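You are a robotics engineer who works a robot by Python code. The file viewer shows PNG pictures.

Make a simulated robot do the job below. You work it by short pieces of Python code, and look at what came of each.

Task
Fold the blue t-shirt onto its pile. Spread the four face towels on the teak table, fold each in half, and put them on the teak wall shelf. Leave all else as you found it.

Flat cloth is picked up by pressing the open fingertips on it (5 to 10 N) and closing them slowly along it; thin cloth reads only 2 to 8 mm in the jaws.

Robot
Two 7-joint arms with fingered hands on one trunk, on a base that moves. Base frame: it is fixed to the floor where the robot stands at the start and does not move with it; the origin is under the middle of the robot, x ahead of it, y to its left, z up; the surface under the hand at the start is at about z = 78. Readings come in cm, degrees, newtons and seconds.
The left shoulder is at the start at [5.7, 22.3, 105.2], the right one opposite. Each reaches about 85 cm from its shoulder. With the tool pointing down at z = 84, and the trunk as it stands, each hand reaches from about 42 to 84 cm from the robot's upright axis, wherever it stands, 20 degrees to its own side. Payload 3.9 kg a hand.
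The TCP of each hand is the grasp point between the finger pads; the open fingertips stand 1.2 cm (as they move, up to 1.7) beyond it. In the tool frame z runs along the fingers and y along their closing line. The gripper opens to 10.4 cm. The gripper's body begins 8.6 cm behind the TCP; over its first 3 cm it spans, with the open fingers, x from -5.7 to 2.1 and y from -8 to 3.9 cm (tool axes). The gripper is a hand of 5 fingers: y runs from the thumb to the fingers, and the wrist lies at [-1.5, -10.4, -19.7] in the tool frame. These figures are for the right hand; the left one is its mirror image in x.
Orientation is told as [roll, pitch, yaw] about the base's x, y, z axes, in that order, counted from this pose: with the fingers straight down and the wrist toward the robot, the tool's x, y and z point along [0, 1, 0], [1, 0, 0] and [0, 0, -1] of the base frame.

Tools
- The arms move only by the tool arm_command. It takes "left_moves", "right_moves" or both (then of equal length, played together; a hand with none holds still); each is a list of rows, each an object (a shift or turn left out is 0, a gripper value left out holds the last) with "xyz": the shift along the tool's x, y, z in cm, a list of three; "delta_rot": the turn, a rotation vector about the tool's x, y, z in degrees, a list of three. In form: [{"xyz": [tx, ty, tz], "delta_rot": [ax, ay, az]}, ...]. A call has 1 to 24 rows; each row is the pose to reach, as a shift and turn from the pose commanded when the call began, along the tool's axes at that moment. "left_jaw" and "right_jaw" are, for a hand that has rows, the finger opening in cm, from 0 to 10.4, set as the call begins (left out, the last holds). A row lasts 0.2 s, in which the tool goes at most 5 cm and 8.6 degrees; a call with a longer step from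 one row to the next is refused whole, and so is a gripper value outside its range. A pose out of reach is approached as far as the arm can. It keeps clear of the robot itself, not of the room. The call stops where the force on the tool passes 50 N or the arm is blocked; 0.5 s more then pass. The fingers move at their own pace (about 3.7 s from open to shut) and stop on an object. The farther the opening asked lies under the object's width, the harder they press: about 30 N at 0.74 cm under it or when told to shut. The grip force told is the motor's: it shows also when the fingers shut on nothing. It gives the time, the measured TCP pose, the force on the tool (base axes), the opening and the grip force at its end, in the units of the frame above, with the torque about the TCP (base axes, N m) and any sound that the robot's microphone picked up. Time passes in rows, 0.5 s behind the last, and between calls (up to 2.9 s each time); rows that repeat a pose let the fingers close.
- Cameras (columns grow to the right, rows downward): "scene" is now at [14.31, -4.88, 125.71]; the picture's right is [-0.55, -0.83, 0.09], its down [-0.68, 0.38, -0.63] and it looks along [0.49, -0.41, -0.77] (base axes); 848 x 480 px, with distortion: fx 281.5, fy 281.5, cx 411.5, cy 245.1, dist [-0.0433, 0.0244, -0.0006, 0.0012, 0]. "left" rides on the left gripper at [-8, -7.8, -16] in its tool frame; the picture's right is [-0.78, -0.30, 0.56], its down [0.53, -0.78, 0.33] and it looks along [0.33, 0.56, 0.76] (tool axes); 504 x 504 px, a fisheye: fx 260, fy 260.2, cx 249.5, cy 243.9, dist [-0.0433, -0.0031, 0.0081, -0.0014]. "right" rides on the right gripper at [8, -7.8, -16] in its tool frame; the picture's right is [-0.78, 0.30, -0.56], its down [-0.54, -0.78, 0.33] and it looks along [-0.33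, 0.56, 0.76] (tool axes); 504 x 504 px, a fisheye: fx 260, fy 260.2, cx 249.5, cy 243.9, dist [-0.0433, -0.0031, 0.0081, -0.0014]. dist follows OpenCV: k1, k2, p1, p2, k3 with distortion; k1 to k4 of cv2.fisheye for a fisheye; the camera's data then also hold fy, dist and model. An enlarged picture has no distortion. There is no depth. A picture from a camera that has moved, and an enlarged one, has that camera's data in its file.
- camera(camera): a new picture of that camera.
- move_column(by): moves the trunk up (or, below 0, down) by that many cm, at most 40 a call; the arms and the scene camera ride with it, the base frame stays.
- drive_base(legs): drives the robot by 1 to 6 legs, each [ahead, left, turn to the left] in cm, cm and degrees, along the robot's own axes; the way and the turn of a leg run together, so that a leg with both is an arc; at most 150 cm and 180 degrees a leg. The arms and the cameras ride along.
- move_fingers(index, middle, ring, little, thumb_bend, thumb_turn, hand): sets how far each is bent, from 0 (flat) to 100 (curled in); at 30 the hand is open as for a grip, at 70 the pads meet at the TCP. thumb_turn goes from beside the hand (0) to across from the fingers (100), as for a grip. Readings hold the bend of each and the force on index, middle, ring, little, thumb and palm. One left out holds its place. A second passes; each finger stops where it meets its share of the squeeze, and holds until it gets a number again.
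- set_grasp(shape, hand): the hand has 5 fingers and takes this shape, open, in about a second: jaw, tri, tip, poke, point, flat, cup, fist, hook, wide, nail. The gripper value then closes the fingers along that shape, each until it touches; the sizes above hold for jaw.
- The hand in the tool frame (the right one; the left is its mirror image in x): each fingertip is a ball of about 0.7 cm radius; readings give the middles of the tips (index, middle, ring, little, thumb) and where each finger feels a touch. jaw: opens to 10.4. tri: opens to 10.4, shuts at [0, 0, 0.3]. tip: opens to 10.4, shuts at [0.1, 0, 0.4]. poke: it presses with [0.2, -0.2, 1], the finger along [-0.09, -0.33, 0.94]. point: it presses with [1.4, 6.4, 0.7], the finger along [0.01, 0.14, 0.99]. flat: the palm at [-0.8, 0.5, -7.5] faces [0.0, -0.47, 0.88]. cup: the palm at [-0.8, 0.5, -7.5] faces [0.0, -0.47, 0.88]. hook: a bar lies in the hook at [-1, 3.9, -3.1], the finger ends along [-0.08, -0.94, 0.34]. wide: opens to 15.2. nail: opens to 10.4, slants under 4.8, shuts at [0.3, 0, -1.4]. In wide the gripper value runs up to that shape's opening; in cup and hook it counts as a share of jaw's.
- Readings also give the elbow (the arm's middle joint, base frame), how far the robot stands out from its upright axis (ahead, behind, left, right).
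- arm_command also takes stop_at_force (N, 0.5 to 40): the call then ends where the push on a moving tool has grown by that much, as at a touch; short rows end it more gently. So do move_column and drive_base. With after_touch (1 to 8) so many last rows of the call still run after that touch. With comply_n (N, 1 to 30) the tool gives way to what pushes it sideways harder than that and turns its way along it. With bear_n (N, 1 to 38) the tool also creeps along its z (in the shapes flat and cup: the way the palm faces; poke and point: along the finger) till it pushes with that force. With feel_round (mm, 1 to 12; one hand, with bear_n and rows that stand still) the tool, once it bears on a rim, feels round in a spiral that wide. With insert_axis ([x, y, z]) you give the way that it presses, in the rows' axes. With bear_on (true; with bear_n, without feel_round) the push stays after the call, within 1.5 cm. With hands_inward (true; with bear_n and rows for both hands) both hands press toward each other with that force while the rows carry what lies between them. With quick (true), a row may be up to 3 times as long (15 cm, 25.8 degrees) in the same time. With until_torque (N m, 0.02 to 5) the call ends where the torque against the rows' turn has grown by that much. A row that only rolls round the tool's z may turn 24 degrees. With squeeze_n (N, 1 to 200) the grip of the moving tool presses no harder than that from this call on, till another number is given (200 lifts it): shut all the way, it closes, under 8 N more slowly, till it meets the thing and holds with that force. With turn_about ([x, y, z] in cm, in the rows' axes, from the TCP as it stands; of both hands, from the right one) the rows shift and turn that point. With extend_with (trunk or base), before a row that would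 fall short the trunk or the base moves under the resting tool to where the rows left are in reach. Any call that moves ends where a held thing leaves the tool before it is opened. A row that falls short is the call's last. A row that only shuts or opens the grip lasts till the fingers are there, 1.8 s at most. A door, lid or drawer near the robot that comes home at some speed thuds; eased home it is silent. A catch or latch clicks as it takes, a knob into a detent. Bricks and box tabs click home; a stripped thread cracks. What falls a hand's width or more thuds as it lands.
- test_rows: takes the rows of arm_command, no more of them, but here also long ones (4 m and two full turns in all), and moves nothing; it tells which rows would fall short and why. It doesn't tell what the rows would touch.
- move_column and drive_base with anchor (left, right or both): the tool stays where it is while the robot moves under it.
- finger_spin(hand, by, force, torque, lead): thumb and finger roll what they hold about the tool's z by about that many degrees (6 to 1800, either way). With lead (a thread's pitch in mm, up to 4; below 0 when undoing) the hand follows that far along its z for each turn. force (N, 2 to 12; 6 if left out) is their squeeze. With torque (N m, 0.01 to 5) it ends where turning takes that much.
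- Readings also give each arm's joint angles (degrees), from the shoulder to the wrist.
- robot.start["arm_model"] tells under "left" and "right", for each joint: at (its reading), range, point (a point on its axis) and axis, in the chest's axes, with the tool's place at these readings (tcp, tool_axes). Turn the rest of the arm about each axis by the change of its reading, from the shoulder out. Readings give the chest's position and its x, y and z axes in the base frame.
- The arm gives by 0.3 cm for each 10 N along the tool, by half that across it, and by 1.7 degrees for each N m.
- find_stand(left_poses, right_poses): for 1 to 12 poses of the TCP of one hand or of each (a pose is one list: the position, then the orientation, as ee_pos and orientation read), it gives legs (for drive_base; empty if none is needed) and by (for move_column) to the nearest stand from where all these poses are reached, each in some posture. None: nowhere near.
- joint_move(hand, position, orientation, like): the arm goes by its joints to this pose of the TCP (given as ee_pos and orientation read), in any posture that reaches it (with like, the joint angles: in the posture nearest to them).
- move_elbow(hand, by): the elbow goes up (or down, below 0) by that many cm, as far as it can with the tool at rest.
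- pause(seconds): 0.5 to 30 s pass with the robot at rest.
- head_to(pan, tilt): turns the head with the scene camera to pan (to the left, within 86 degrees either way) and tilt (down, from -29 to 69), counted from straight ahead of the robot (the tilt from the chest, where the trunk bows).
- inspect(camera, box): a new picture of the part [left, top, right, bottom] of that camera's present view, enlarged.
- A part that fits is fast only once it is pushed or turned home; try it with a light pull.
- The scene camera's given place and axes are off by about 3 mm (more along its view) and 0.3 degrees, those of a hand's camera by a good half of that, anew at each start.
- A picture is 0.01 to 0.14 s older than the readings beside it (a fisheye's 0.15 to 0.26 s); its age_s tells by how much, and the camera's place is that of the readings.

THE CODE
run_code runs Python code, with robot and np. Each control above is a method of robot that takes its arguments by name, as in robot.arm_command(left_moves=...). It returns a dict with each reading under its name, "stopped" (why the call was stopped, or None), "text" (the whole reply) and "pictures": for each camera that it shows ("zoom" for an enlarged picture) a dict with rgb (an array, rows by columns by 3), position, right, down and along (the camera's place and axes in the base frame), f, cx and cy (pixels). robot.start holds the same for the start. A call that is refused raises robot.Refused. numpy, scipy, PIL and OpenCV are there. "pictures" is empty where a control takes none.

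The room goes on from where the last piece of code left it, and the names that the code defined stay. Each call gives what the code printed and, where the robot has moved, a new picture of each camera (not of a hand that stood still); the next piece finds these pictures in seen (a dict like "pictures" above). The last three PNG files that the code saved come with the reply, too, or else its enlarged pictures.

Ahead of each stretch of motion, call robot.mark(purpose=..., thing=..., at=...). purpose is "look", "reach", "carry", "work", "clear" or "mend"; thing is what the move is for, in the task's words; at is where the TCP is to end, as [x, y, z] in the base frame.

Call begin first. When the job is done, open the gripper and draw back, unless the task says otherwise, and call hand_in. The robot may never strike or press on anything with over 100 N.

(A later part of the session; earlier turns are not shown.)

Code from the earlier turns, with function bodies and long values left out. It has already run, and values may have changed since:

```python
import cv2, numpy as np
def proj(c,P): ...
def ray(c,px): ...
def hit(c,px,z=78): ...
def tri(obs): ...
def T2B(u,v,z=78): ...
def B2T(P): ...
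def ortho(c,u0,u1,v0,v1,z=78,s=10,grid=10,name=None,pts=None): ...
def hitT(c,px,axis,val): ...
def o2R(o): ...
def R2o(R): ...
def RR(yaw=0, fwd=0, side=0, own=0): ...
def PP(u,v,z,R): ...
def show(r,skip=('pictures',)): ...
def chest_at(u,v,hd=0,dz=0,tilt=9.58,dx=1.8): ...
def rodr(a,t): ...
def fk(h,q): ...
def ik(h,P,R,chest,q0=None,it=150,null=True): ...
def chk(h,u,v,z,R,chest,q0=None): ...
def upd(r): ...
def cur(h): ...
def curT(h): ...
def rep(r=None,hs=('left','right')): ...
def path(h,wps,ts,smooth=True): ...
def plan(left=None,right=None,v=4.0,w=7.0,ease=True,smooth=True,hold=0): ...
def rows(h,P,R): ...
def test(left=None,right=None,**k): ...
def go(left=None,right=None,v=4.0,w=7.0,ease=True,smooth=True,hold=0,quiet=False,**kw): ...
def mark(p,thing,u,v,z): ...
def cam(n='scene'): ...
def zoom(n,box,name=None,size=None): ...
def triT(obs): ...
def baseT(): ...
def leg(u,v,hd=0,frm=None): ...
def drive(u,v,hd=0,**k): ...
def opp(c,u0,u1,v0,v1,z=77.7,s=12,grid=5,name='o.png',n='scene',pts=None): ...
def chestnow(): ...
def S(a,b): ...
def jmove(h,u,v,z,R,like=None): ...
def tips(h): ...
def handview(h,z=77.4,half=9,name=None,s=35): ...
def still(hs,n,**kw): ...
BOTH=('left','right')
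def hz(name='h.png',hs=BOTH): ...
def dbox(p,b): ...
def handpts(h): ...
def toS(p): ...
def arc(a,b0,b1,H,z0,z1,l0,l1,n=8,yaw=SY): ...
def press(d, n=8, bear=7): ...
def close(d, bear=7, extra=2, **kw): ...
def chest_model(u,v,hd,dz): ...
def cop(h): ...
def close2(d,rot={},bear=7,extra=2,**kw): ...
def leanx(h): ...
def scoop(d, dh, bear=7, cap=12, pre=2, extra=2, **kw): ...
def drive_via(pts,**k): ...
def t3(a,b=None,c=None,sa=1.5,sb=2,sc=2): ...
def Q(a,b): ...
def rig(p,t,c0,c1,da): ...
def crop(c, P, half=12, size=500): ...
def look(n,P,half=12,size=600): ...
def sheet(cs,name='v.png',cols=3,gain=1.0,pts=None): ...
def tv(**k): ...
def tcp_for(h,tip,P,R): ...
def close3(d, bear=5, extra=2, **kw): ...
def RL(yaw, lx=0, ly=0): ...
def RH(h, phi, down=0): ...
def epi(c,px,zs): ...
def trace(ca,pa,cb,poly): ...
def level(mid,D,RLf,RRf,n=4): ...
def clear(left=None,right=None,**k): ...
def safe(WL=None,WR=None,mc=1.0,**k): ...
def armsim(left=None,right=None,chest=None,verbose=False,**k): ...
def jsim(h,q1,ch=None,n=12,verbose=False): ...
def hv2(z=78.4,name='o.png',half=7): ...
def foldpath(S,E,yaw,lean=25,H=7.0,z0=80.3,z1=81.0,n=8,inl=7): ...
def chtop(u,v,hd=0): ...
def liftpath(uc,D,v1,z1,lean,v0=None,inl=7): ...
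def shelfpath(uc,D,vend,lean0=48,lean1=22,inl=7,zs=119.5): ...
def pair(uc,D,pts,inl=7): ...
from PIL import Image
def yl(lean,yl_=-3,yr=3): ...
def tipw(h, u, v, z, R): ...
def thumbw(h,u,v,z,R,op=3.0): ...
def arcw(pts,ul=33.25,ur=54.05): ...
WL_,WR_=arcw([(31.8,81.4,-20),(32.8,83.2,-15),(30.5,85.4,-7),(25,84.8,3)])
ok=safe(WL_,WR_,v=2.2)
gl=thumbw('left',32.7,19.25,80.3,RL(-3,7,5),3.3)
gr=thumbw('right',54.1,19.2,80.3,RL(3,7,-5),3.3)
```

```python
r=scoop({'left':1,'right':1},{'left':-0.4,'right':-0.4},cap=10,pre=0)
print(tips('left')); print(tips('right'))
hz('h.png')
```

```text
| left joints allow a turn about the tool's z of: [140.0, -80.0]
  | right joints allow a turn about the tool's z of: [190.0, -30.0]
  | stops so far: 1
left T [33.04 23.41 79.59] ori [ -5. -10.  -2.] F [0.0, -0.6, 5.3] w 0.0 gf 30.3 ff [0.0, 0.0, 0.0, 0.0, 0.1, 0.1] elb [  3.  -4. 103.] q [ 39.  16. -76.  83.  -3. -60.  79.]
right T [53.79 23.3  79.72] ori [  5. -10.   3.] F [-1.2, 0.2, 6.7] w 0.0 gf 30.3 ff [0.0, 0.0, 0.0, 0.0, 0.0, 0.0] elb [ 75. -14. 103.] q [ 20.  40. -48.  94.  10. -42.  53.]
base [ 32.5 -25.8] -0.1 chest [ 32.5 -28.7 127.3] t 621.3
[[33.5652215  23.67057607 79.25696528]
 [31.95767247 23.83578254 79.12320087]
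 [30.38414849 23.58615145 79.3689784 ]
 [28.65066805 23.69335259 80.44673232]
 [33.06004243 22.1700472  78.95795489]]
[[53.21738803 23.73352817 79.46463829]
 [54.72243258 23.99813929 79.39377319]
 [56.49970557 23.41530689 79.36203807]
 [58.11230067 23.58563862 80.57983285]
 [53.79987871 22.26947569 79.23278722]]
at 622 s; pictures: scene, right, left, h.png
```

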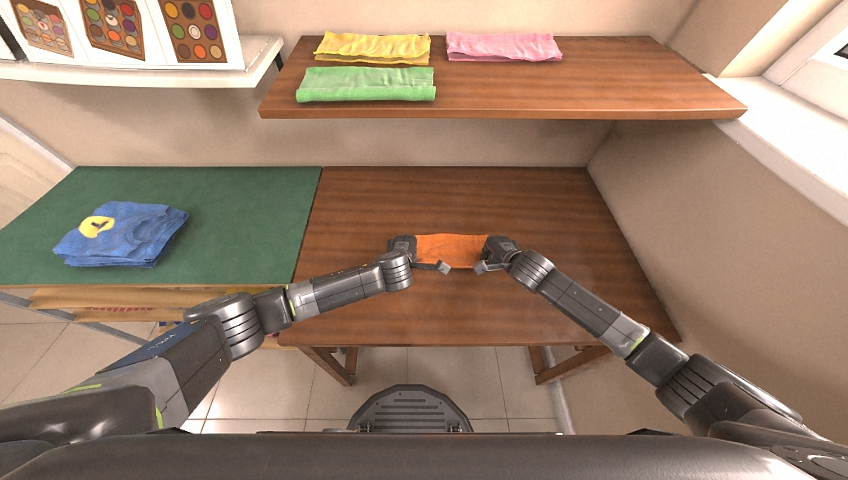

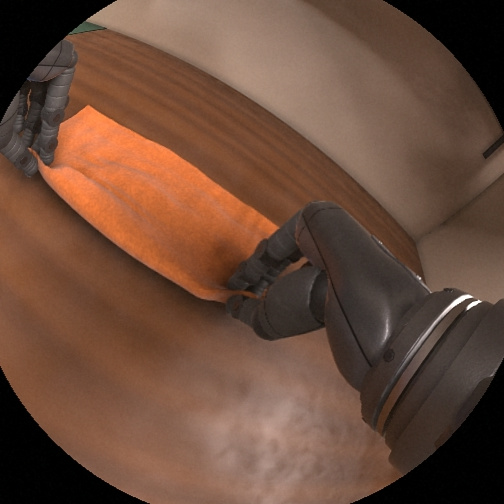

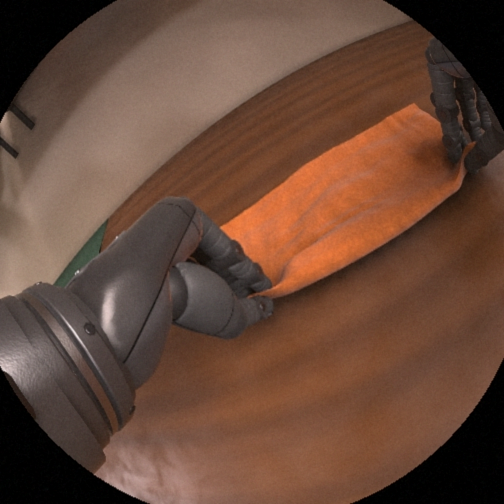

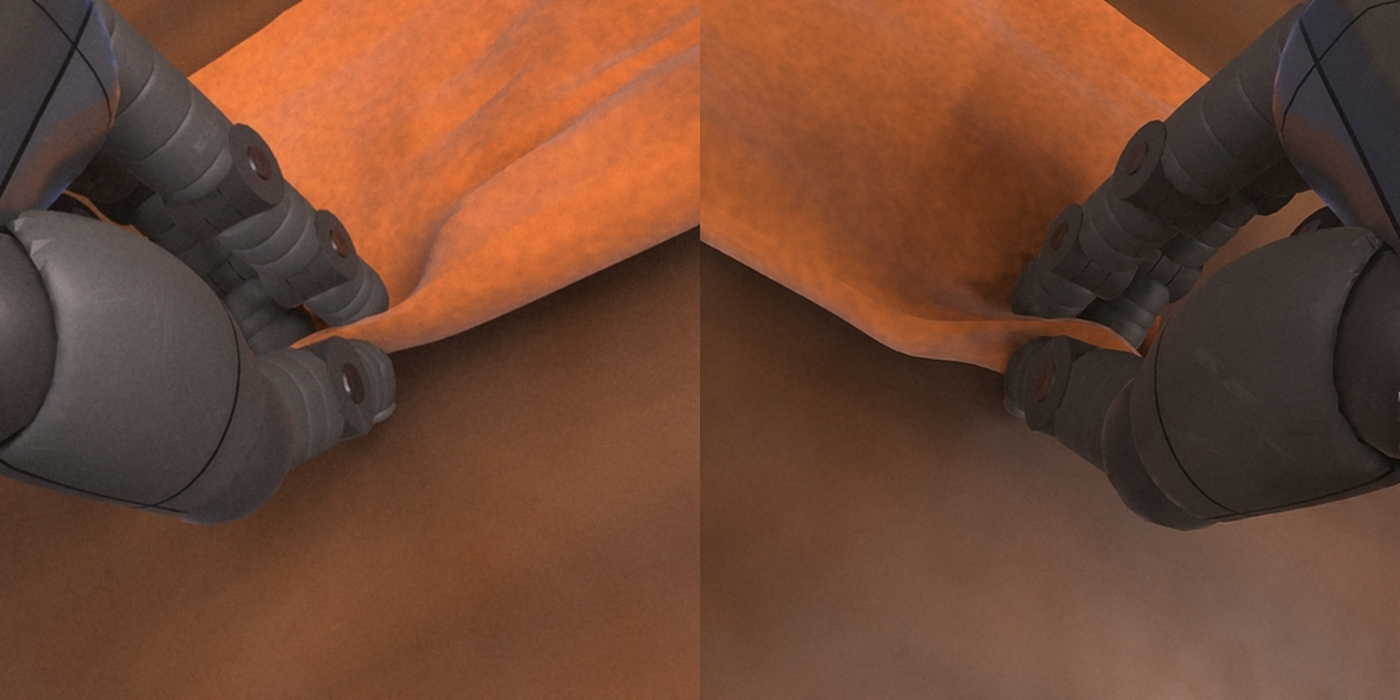

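```python
Dd=20.8
P1=[(23.4,83.5,12,43.42),(22.7,93.5,18,44)]
P2=[(22,113,33,47),(22,128,43,50),(24,134.2,45,51.8),(31,134.8,44,53.2),(38,134.6,42,54),(43,133.9,40,54)]
P3=[(44.2,132.7,40),(43.3,131.4,40),(41.3,130.2,39),(38.4,127.9,37),(35.8,125.1,35),(33.9,122.3,33)]
L1,R1=pair(54,Dd,P1); L2,R2=pair(54,Dd,P2); L3,R3=pair(54,Dd,P3)
print(armsim(L1+L2,R1+R2,v=3.4)); print(armsim(L1+L2+L3,R1+R2+R3,v=3.4))
print(safe(L1+L2,R1+R2,v=4.0))
mark('carry','orange face towel',64.4,33.9,122.3)
r=go(L1,R1,v=2.0)
hz('h.png')
```

```text
left arm {} end elb [ 18.   7. 128.] q [ 89. -12. -53.  54.   5. -68.  57.] marg 11
right arm {} end elb [ 75.   0. 123.] q [ 76.  40. -34.  79.  41. -57.  23.] marg 58
6.8
left arm {} end elb [ 14.   7. 119.] q [ 73.  -5. -58.  83.   2. -85.  63.] marg 18
right arm {} end elb [ 81.  -8. 117.] q [ 54.  55. -30. 104.  42. -59.  36.] marg 40
6.8
left {}
right {}
N 22 ['every row is in reach']
True
  | left joints allow a turn about the tool's z of: [80.0, -70.0]
  | right joints allow a turn about the tool's z of: [110.0, -40.0]
  | stops so far: 1
left T [33.52 22.84 93.13] ori [ -6. -18.  -1.] F [0.0, 1.1, -0.7] w 0.0 gf 29.7 ff [0.0, 0.0, 0.0, 0.1, 0.0, 0.0] elb [  1.  -2. 105.] q [ 44.  20. -73. 105.  -3. -78.  78.]
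right T [54.45 22.77 93.07] ori [  7. -18.   1.] F [-0.1, 0.4, -0.2] w 0.0 gf 29.9 ff [0.1, 0.0, 0.1, 0.1, 0.1, 0.0] elb [ 79. -16. 107.] q [ 20.  49. -40. 116.  12. -54.  56.]
base [ 32.5 -25.8] -0.1 chest [ 32.6 -28.5 127.3] t 624.5
at 625 s; pictures: scene, right, left, h.png
```

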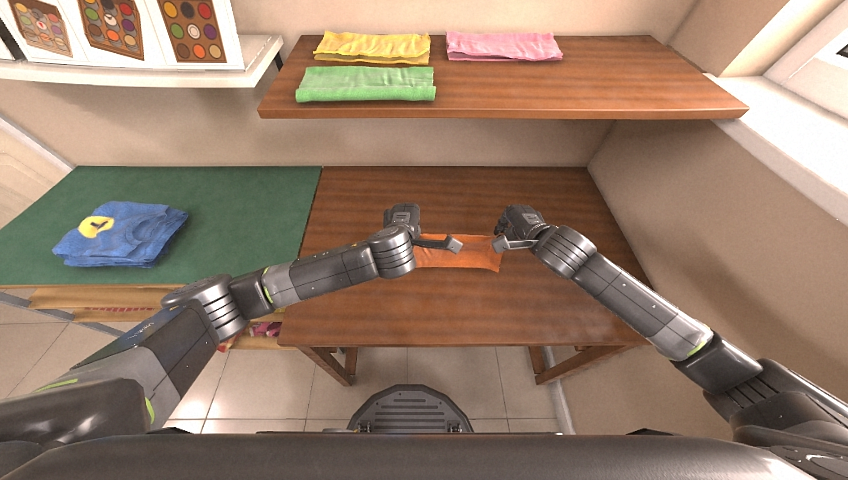

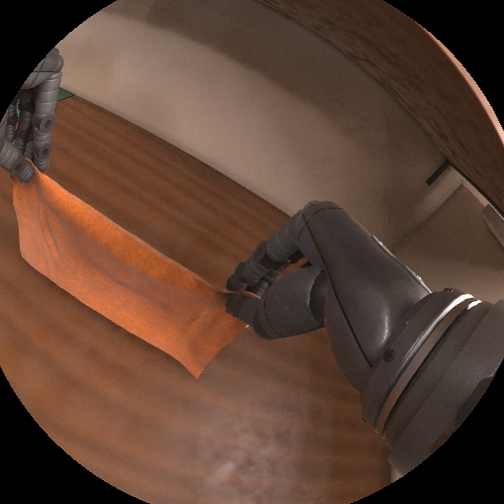

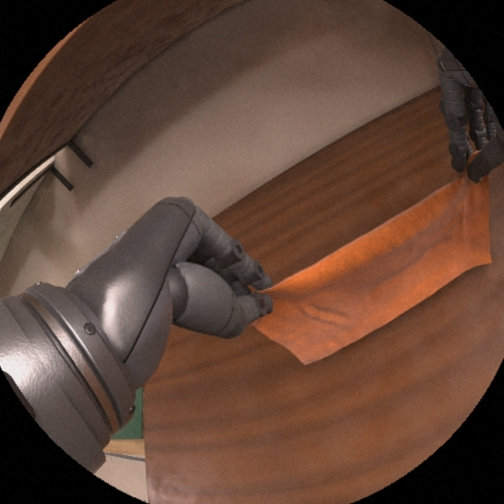

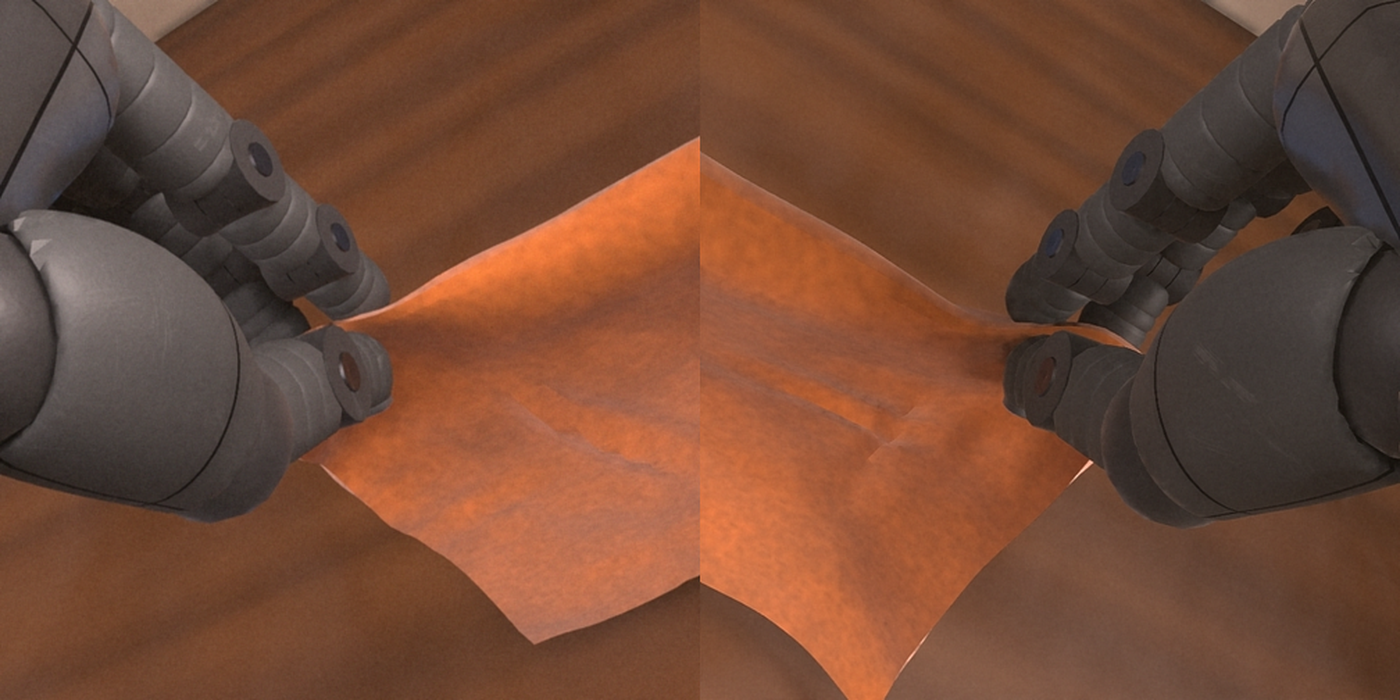

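```python
ok=safe(L2,R2,v=3.3); print(armsim(L2,R2,v=3.3))
if ok:
    r=go(L2,R2,v=3.3)
    hz('h.png')
```

```text
left {}
right {}
N 22 ['every row is in reach']
left arm {} end elb [ 18.   7. 128.] q [ 89. -11. -53.  54.   5. -68.  57.] marg 12
right arm {} end elb [ 75.   1. 122.] q [ 75.  40. -34.  80.  41. -58.  23.] marg 57
6.9
  | left joints allow a turn about the tool's z of: [80.0, -30.0]
  | right joints allow a turn about the tool's z of: [120.0, -80.0]
  | stops so far: 1
left T [ 43.62  42.84 133.98] ori [ -6. -40.   2.] F [0.4, 1.4, -0.8] w 0.0 gf 29.6 ff [0.0, 0.0, 0.0, 0.1, 0.0, 0.0] elb [ 15.   7. 134.] q [102.  -5. -78.  57.  26. -65.  72.]
right T [ 64.33  42.77 134.01] ori [  6. -40.  -2.] F [0.2, 0.4, 0.0] w 0.0 gf 29.7 ff [0.1, 0.0, 0.0, 0.1, 0.0, 0.0] elb [ 75.   0. 122.] q [ 75.  40. -34.  82.  40. -59.  24.]
base [ 32.5 -25.8] -0.1 chest [ 32.7 -28.4 127.3] t 630.4
at 632 s; pictures: scene, right, left, h.png
```

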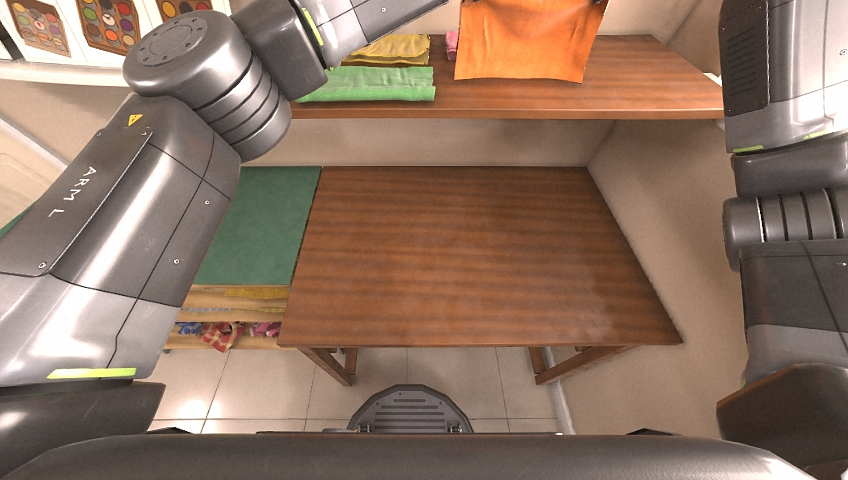

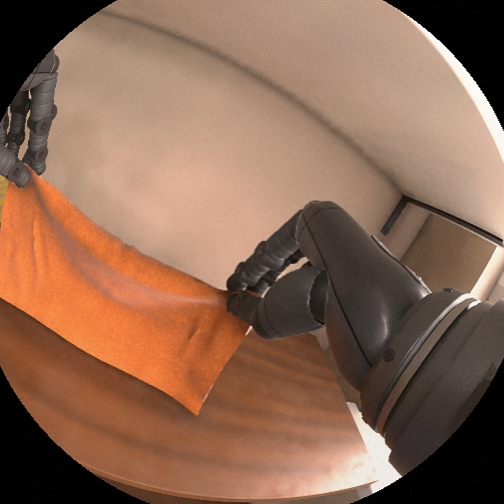

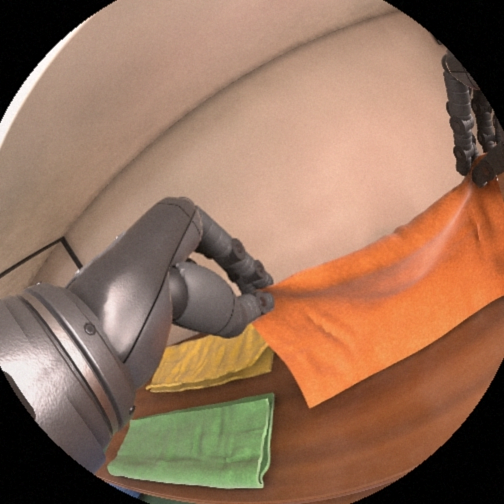

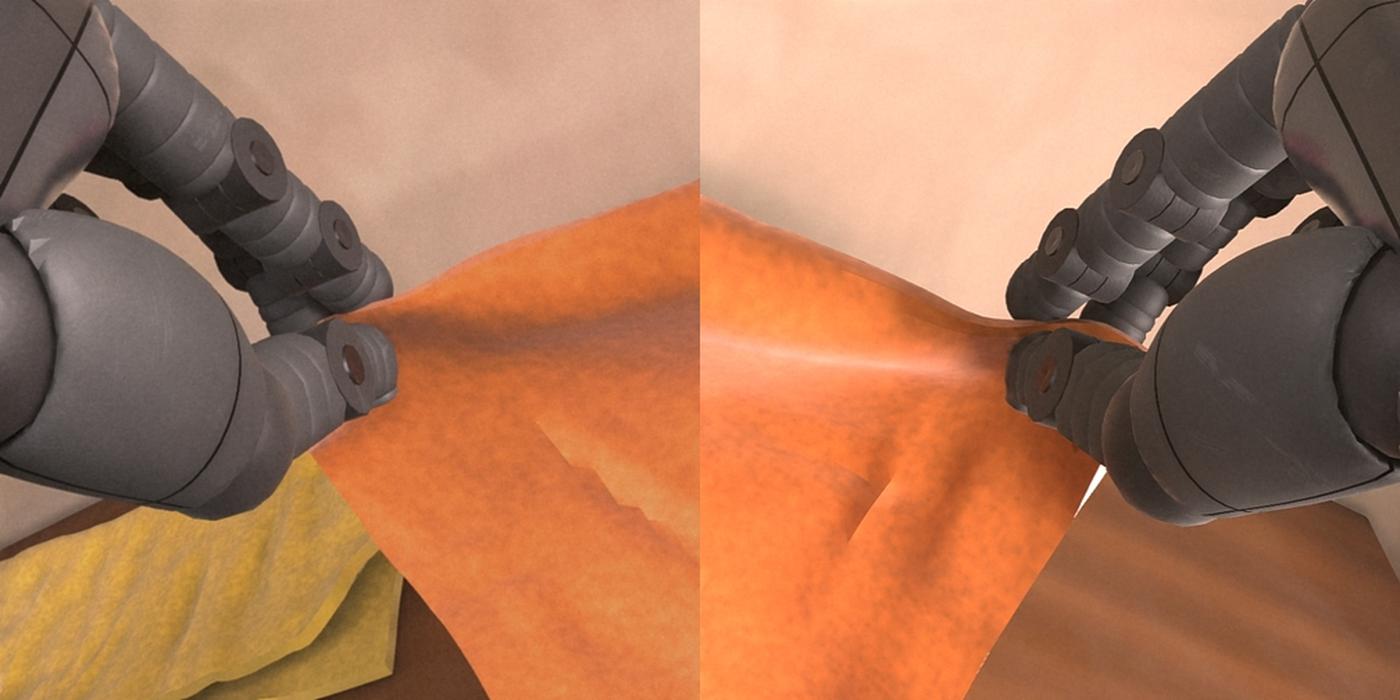

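```python
sc,cl,cr=seen['scene'],seen['left'],seen['right']
print(triT([(sc,(454,79)),(cl,(310,408))]))
print(triT([(sc,(583,82)),(cr,(198,414))]))
zoom('scene',[430,0,630,110],name='c.png')
```

```text
(array([ 41.6,  40.8, 120.2]), array([0.3, 0.6]))
(array([ 67.8,  40.6, 119.8]), array([0.9, 1.5]))
at 632 s; pictures: c.png
```

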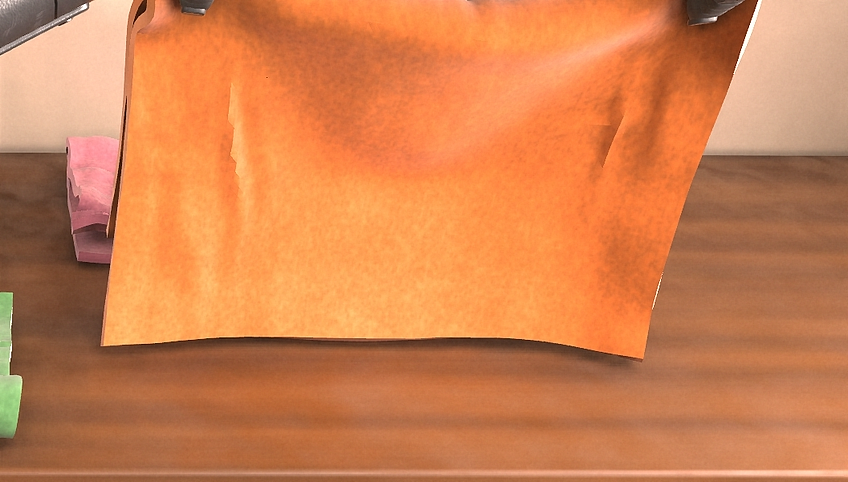

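```python
L4,R4=pair(54,Dd,[(44,135.4,40),(45.3,135.7,40)])
P3=[(44.2,134.1,40),(41.8,132.4,39),(38.3,129.3,37),(35.2,125.6,35),(33,122.3,33)]
L3,R3=pair(54,Dd,P3)
print(armsim(L4+L3,R4+R3,v=2.0)); ok=safe(L4+L3,R4+R3,v=2.0)
if ok:
    r=go(L4,R4,v=1.2)
    zoom('scene',[430,0,630,110],name='c.png')
```

```text
left arm {} end elb [ 11.   8. 129.] q [ 92.   3. -82.  86.  23. -83.  85.] marg 26
right arm {} end elb [ 82.  -8. 117.] q [ 53.  56. -29. 107.  42. -60.  37.] marg 37
9.5
left {}
right {}
N 13 ['every row is in reach']
  | left joints allow a turn about the tool's z of: [40.0, -20.0]
  | right joints allow a turn about the tool's z of: [100.0, -60.0]
  | stops so far: 1
left T [ 43.6   45.44 135.58] ori [ -7. -40.   2.] F [0.8, 1.5, -1.0] w 0.0 gf 29.9 ff [0.1, 0.1, 0.0, 0.1, 0.0, 0.0] elb [ 17.   6. 136.] q [106.  -9. -84.  44.  33. -58.  70.]
right T [ 64.47  45.4  135.69] ori [  7. -40.  -2.] F [0.1, 0.0, -0.3] w 0.0 gf 29.8 ff [0.1, 0.0, 0.1, 0.1, 0.1, 0.1] elb [ 73.   2. 124.] q [ 80.  36. -35.  72.  41. -57.  20.]
base [ 32.5 -25.8] -0.1 chest [ 32.7 -28.3 127.3] t 633.5
at 634 s; pictures: scene, right, left, c.png
```

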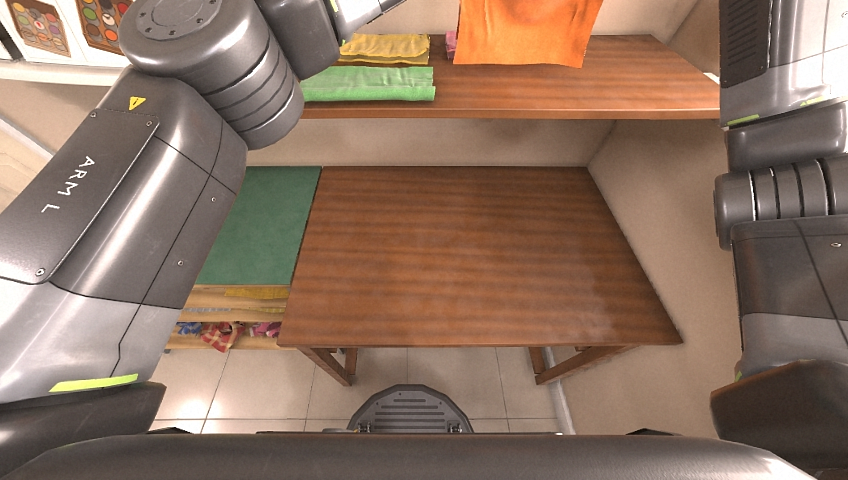

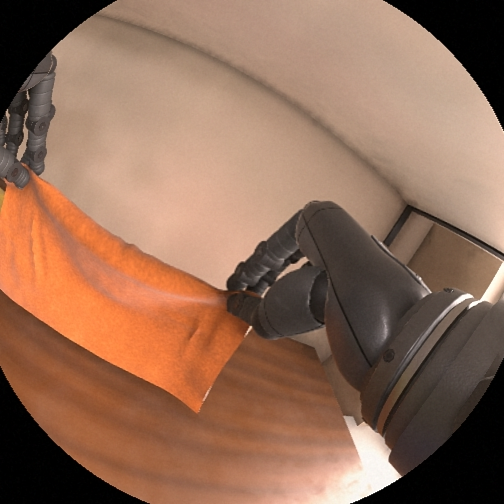

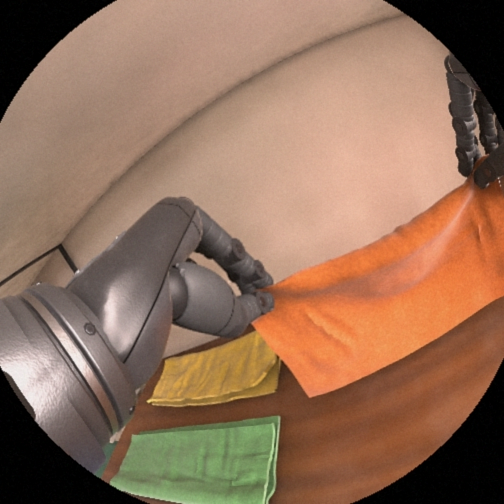

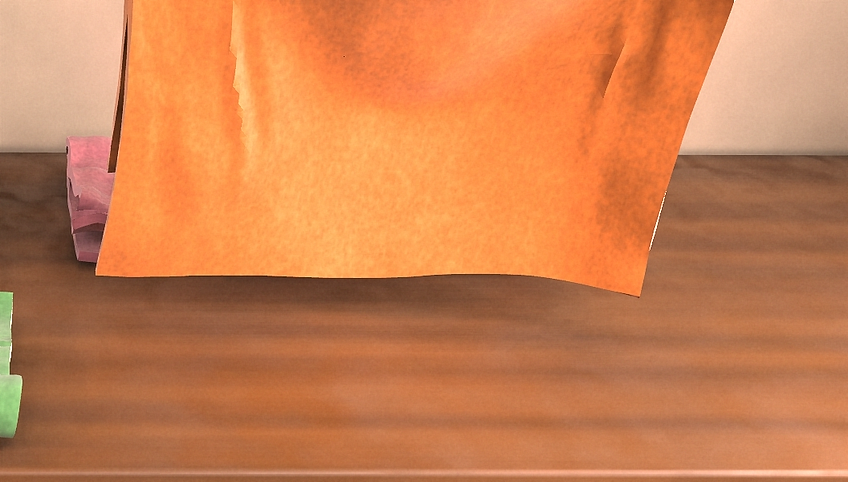

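```python
sc,cl,cr=seen['scene'],seen['left'],seen['right']
print(triT([(sc,(453,63)),(cl,(310,397))]))
print(triT([(sc,(582,68)),(cr,(199,412))]))
zc=robot.inspect(camera='scene',box=[430,0,630,110])['pictures']['zoom']
for px in [(96,275),(109,171),(640,297),(650,251)]:
    print(px,[np.round(hitT(zc,px,1,v),1) for v in (44,45,46,47,48)])
a=robot.inspect(camera='right',box=[160,300,280,420])['pictures']['zoom']
b=robot.inspect(camera='left',box=[230,290,350,410])['pictures']['zoom']
W=Image.new('RGB',(1008,504)); W.paste(Image.fromarray(b['rgb']),(0,0)); W.paste(Image.fromarray(a['rgb']),(504,0)); W.save('v.png')
```

```text
(array([ 41.6,  45. , 121.5]), array([0.2, 0.4]))
(array([ 68.1,  43.6, 121.2]), array([0.5, 0.8]))
(96, 275) [array([ 41.3,  44. , 121.9]), array([ 41.5,  45. , 121.5]), array([ 41.6,  46. , 121.1]), array([ 41.7,  47. , 120.7]), array([ 41.9,  48. , 120.3])]
(109, 171) [array([ 41.4,  44. , 126.2]), array([ 41.6,  45. , 125.9]), array([ 41.7,  46. , 125.5]), array([ 41.8,  47. , 125.2]), array([ 42. ,  48. , 124.9])]
(640, 297) [array([ 68.2,  44. , 120.9]), array([ 68.8,  45. , 120.5]), array([ 69.3,  46. , 120. ]), array([ 69.9,  47. , 119.6]), array([ 70.5,  48. , 119.2])]
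(650, 251) [array([ 67.7,  44. , 122.9]), array([ 68.2,  45. , 122.5]), array([ 68.8,  46. , 122.1]), array([ 69.3,  47. , 121.7]), array([ 69.9,  48. , 121.3])]
at 634 s; pictures: v.png
```

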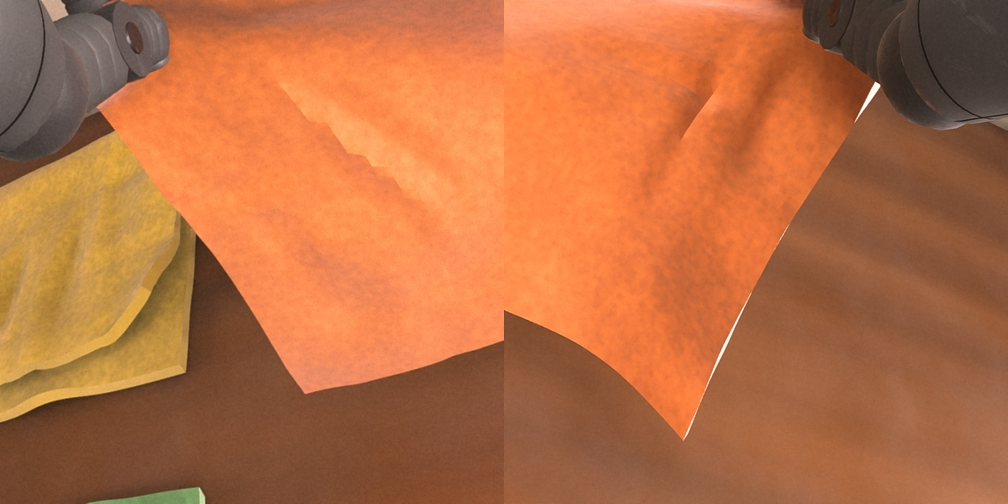

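```python
a=robot.inspect(camera='scene',box=[430,0,490,70])['pictures']['zoom']
b=robot.inspect(camera='scene',box=[560,0,620,75])['pictures']['zoom']
c=robot.inspect(camera='right',box=[0,140,90,300])['pictures']['zoom']
d=robot.inspect(camera='left',box=[420,120,504,300])['pictures']['zoom']
W=Image.new('RGB',(1700,990)); W.paste(Image.fromarray(a['rgb']),(0,0)); W.paste(Image.fromarray(b['rgb']),(850,0)); W.paste(Image.fromarray(c['rgb']),(0,485)); W.paste(Image.fromarray(d['rgb']),(850,485)); W.save('v.png')
```

```text
at 634 s; pictures: v.png
```

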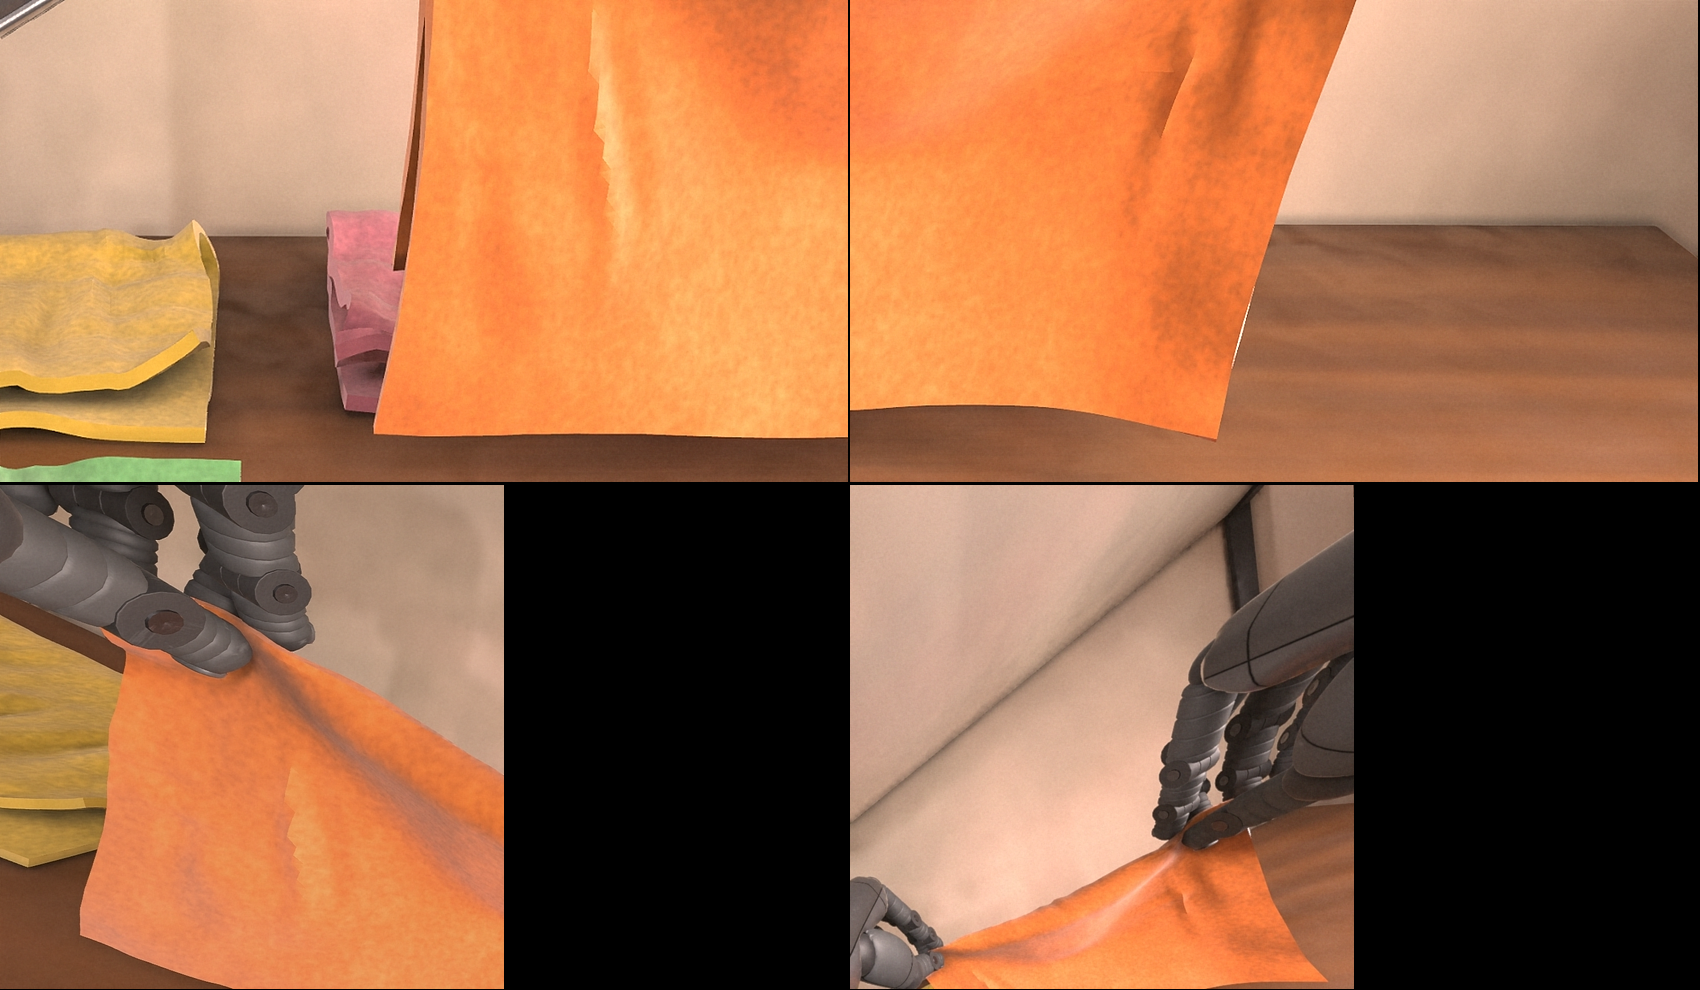

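```python
M1=[(37,135.9,41),(29,135.2,43),(26.6,132.5,44),(27.2,130.4,43),(30.2,129.6,40),(33.5,128,35),(37,125.8,30),(40,123.6,26),(41.8,122.4,23)]
L5,R5=pair(54,Dd,M1)
print(armsim(L5,R5,v=2.4)); print(safe(L5,R5,v=2.4))
M2=[(42.5,122.8,23),(43.3,123.6,23),(42,127.5,27),(33,127.5,35),(26.5,124,40),(26.5,120.5,40),(28.8,120.5,40),(31,124,38),(36,128.5,33),(40.5,130,28),(37,127.5,32),(33,122.3,35)]
L6,R6=pair(54.5,21.3,M2)
print(armsim(L5+L6,R5+R6,v=3.4))
```

```text
left arm {} end elb [ 15.   8. 132.] q [ 98.  -5. -85.  54.  42. -64.  70.] marg 18
right arm {} end elb [ 76.  -0. 120.] q [ 70.  41. -37.  78.  49. -65.  20.] marg 50
7.6
left {}
right {}
N 19 ['every row is in reach']
True
left arm {} end elb [ 11.   8. 133.] q [100.   3. -93.  87.  27. -80.  94.] marg 26
right arm {'sill': (5.9, 20, 0)} end elb [ 82.  -9. 118.] q [ 52.  59. -30. 108.  41. -56.  39.] marg 36
5.9
at 634 s; pictures: scene
```

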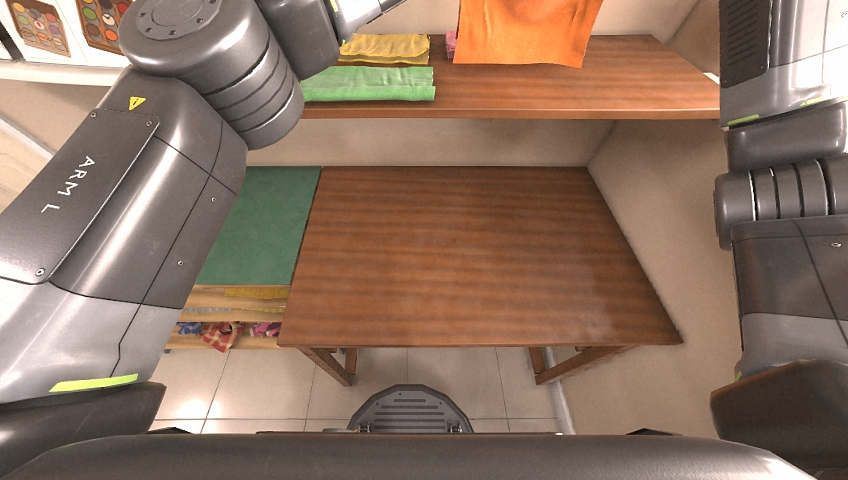

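```python
M1=[(37,135.9,41),(29,135.2,43),(26.6,132.5,44),(27.2,130.4,43),(30.2,129.6,40),(33.3,128,35),(36.4,125.8,30),(39.2,123.6,26),(40.8,122.4,23)]
L5,R5=pair(54,Dd,M1)
if safe(L5,R5,v=2.3):
    mark('mend','orange face towel',64.4,40.8,122.4)
    r=go(L5,R5,v=2.3)
    zoom('scene',[430,30,650,140],name='c.png')
    hz('h.png')
```

```text
left {}
right {}
N 20 ['every row is in reach']
  | left joints allow a turn about the tool's z of: [80.0, -40.0]
  | right joints allow a turn about the tool's z of: [120.0, -70.0]
  | stops so far: 1
left T [ 43.55  40.66 122.47] ori [ -6. -23.  -0.] F [-0.1, 1.1, -0.2] w 0.0 gf 30.0 ff [0.0, 0.0, 0.0, 0.0, 0.0, 0.0] elb [ 14.   8. 132.] q [ 98.  -3. -85.  59.  42. -66.  72.]
right T [ 64.31  40.8  122.4 ] ori [  7. -24.   1.] F [-0.3, 0.6, 2.3] w 0.0 gf 29.9 ff [0.0, 0.0, 0.1, 0.0, 0.0, 0.1] elb [ 76.  -1. 120.] q [ 69.  42. -35.  81.  48. -66.  21.]
base [ 32.5 -25.8] -0.1 chest [ 32.7 -28.4 127.3] t 639.6
at 640 s; pictures: scene, right, left, c.png, h.png
```

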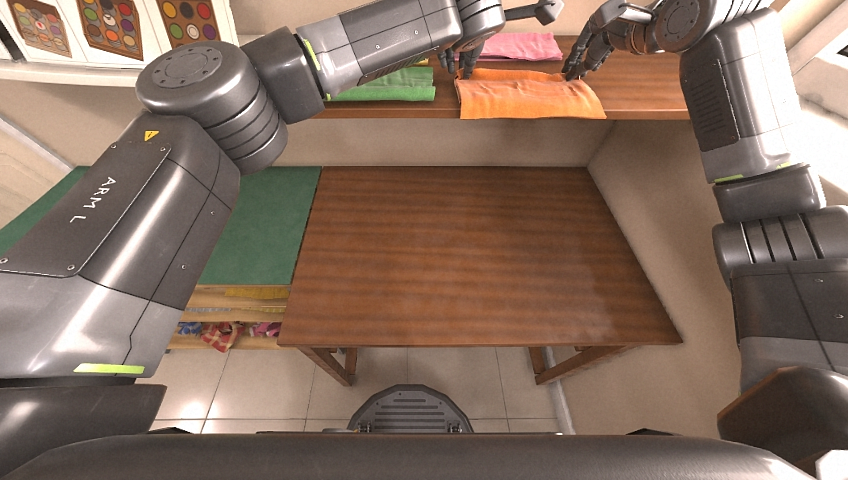

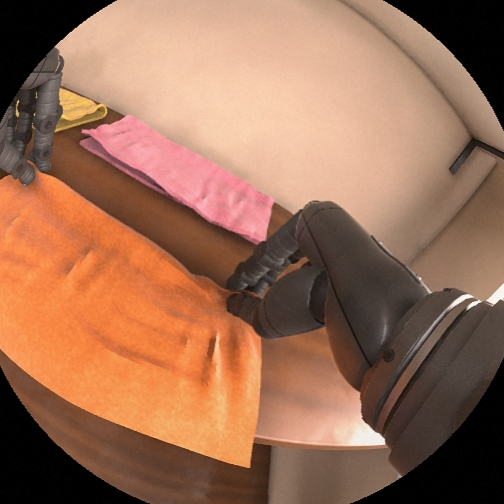

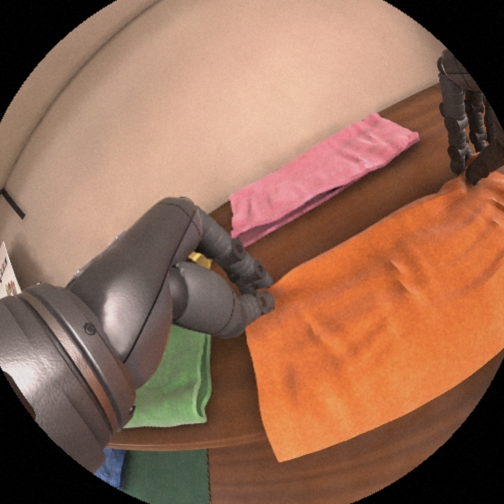

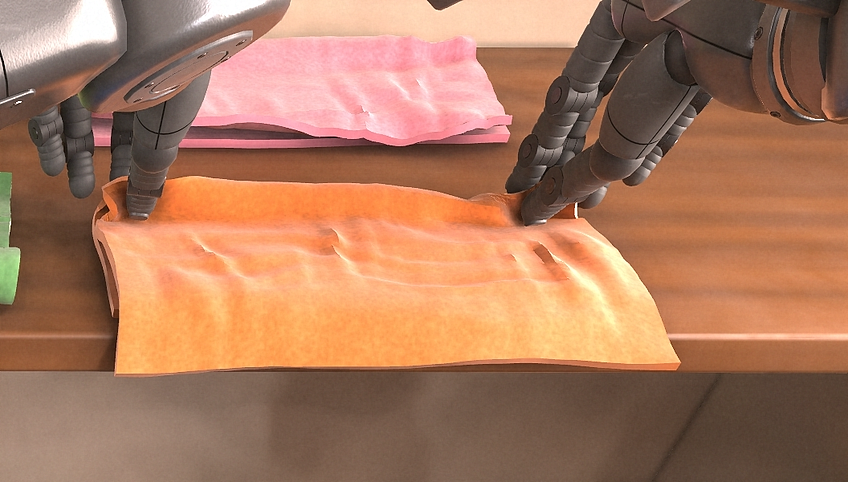

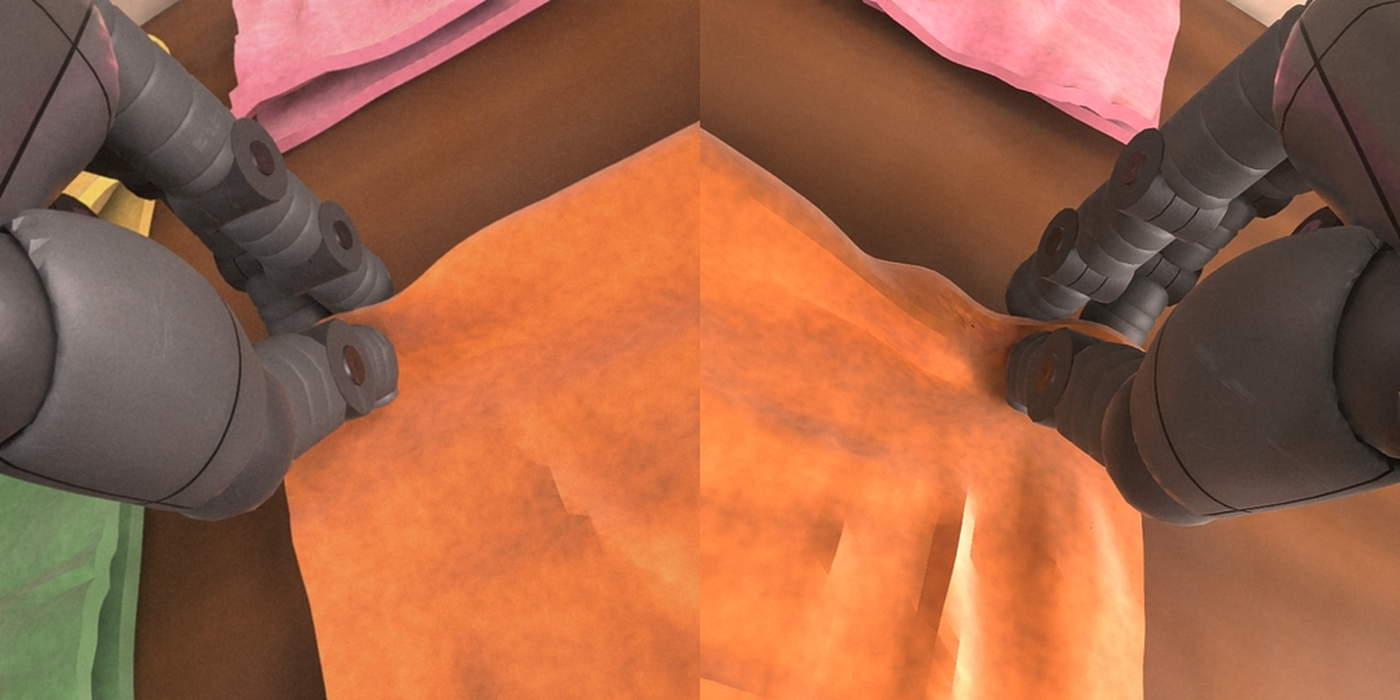

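```python
sc,cl,cr=seen['scene'],seen['left'],seen['right']
zc=robot.inspect(camera='scene',box=[430,30,650,140])['pictures']['zoom']
print('top L',triT([(zc,(115,374)),(cl,(279,461))]))
print('top R',triT([(zc,(679,367)),(cr,(250,467))]))
print('bot L',np.round(hitT(zc,(111,316),2,119.9),1))
print('edge',np.round(hitT(zc,(60,336),2,119.7),1),np.round(hitT(zc,(740,336),2,119.7),1))
print('edge hand',np.round(hitT(cl,(220,440),2,119.6),1),np.round(hitT(cr,(290,441),2,119.6),1))
print(tips('left')); print(tips('right'))
a=robot.inspect(camera='scene',box=[440,60,500,125])['pictures']['zoom']
b=robot.inspect(camera='scene',box=[555,60,615,125])['pictures']['zoom']
W=Image.new('RGB',(1700,490)); W.paste(Image.fromarray(a['rgb']),(0,0)); W.paste(Image.fromarray(b['rgb']),(850,0)); W.save('v.png')
```

```text
top L (array([ 41.6,  28.6, 118.8]), array([0.5, 0.4]))
top R (array([ 68.5,  28.8, 119. ]), array([0.2, 0.1]))
bot L [ 41.6  31.8 119.9]
edge [ 39.1  30.4 119.7] [ 71.5  30.2 119.7]
edge hand [ 37.6  30.9 119.6] [ 71.3  31.2 119.6]
[[ 44.26867443  41.18423307 122.22436259]
 [ 42.86062755  41.12534703 122.29171546]
 [ 40.89219534  40.79470452 122.20834768]
 [ 39.21840994  40.58565892 123.24055036]
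 [ 43.75743695  39.89566492 121.83202555]]
[[ 63.59339138  41.40888073 122.21743349]
 [ 65.25761559  41.52540932 122.20855253]
 [ 67.00910733  40.9092471  121.9804718 ]
 [ 68.66033429  40.74396391 123.14607507]
 [ 64.26868258  40.00961748 121.78749842]]
at 640 s; pictures: v.png
```

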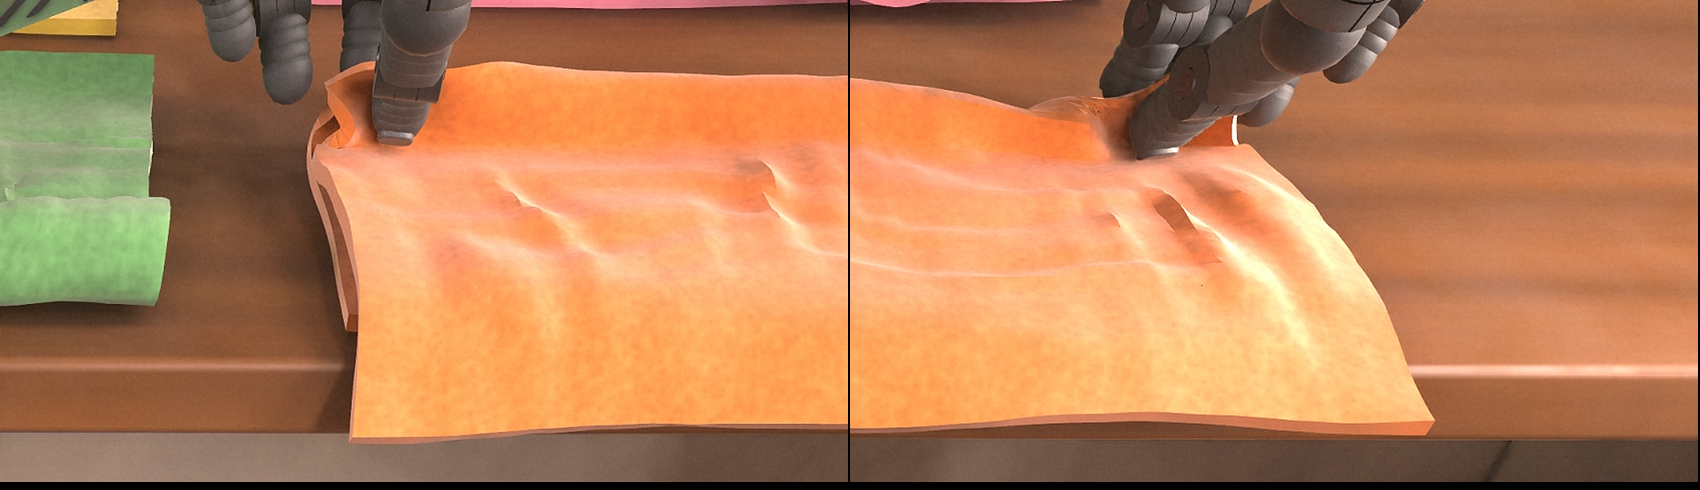

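```python
La,Ra=pair(54,Dd,[(40.9,122.9,23)])
Lb,Rb=pair(54,Dd,[(41.8,123.3,23),(42.6,124.3,23),(41.8,127.6,27),(35,128.2,34,54.3),(28.5,127.0,41,54.7)])
print(armsim(La+Lb,Ra+Rb,v=2.0)); ok=safe(La+Lb,Ra+Rb,v=2.0)
if ok:
    r=go(La,Ra,v=0.3,hold=2,left_jaw=2.8,right_jaw=2.8)
    r=go(Lb,Rb,v=2.0)
    zoom('scene',[430,30,650,140],name='c.png')
    hz('h.png')
```

```text
left arm {} end elb [ 11.   8. 135.] q [103.   2. -90.  95.  25. -90.  96.] marg 25
right arm {} end elb [ 84. -12. 118.] q [ 47.  64. -22. 118.  40. -58.  44.] marg 26
7.3
left {}
right {}
N 12 ['every row is in reach']
  | left joints allow a turn about the tool's z of: [80.0, -40.0]
  | right joints allow a turn about the tool's z of: [120.0, -70.0]
  | stops so far: 1
left T [ 43.63  40.93 122.9 ] ori [ -6. -23.  -1.] F [0.5, 1.0, -0.1] w 3.06 gf 0.0 ff [0.1, 0.0, 0.0, 0.0, 0.1, 0.0] elb [ 14.   8. 132.] q [ 98.  -3. -84.  58.  42. -66.  70.]
right T [ 64.41  40.89 122.9 ] ori [  6. -23.   0.] F [0.3, -0.2, 0.9] w 2.76 gf 0.1 ff [0.0, 0.1, 0.0, 0.1, 0.0, 0.1] elb [ 76.  -1. 120.] q [ 70.  42. -36.  80.  48. -67.  22.]
base [ 32.5 -25.8] -0.1 chest [ 32.7 -28.3 127.3] t 641.5
  | left joints allow a turn about the tool's z of: [70.0, -90.0]
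  | right joints allow a turn about the tool's z of: [70.0, -200.0]
  | stops so far: 1
left T [ 44.23  28.48 126.96] ori [ -7. -41.   2.] F [0.8, 1.6, -1.0] w 3.06 gf 0.0 ff [0.0, 0.0, 0.1, 0.1, 0.0, 0.0] elb [ 11.   7. 135.] q [104.   3. -91.  96.  25. -90.  97.]
right T [ 65.13  28.55 126.89] ori [  7. -41.  -2.] F [-0.4, 0.0, 0.1] w 2.76 gf 0.1 ff [0.1, 0.1, 0.0, 0.0, 0.0, 0.0] elb [ 84. -12. 118.] q [ 48.  64. -22. 119.  40. -58.  44.]
base [ 32.5 -25.8] -0.1 chest [ 32.7 -28.4 127.2] t 644.4
at 644 s; pictures: scene, right, left, c.png, h.png
```

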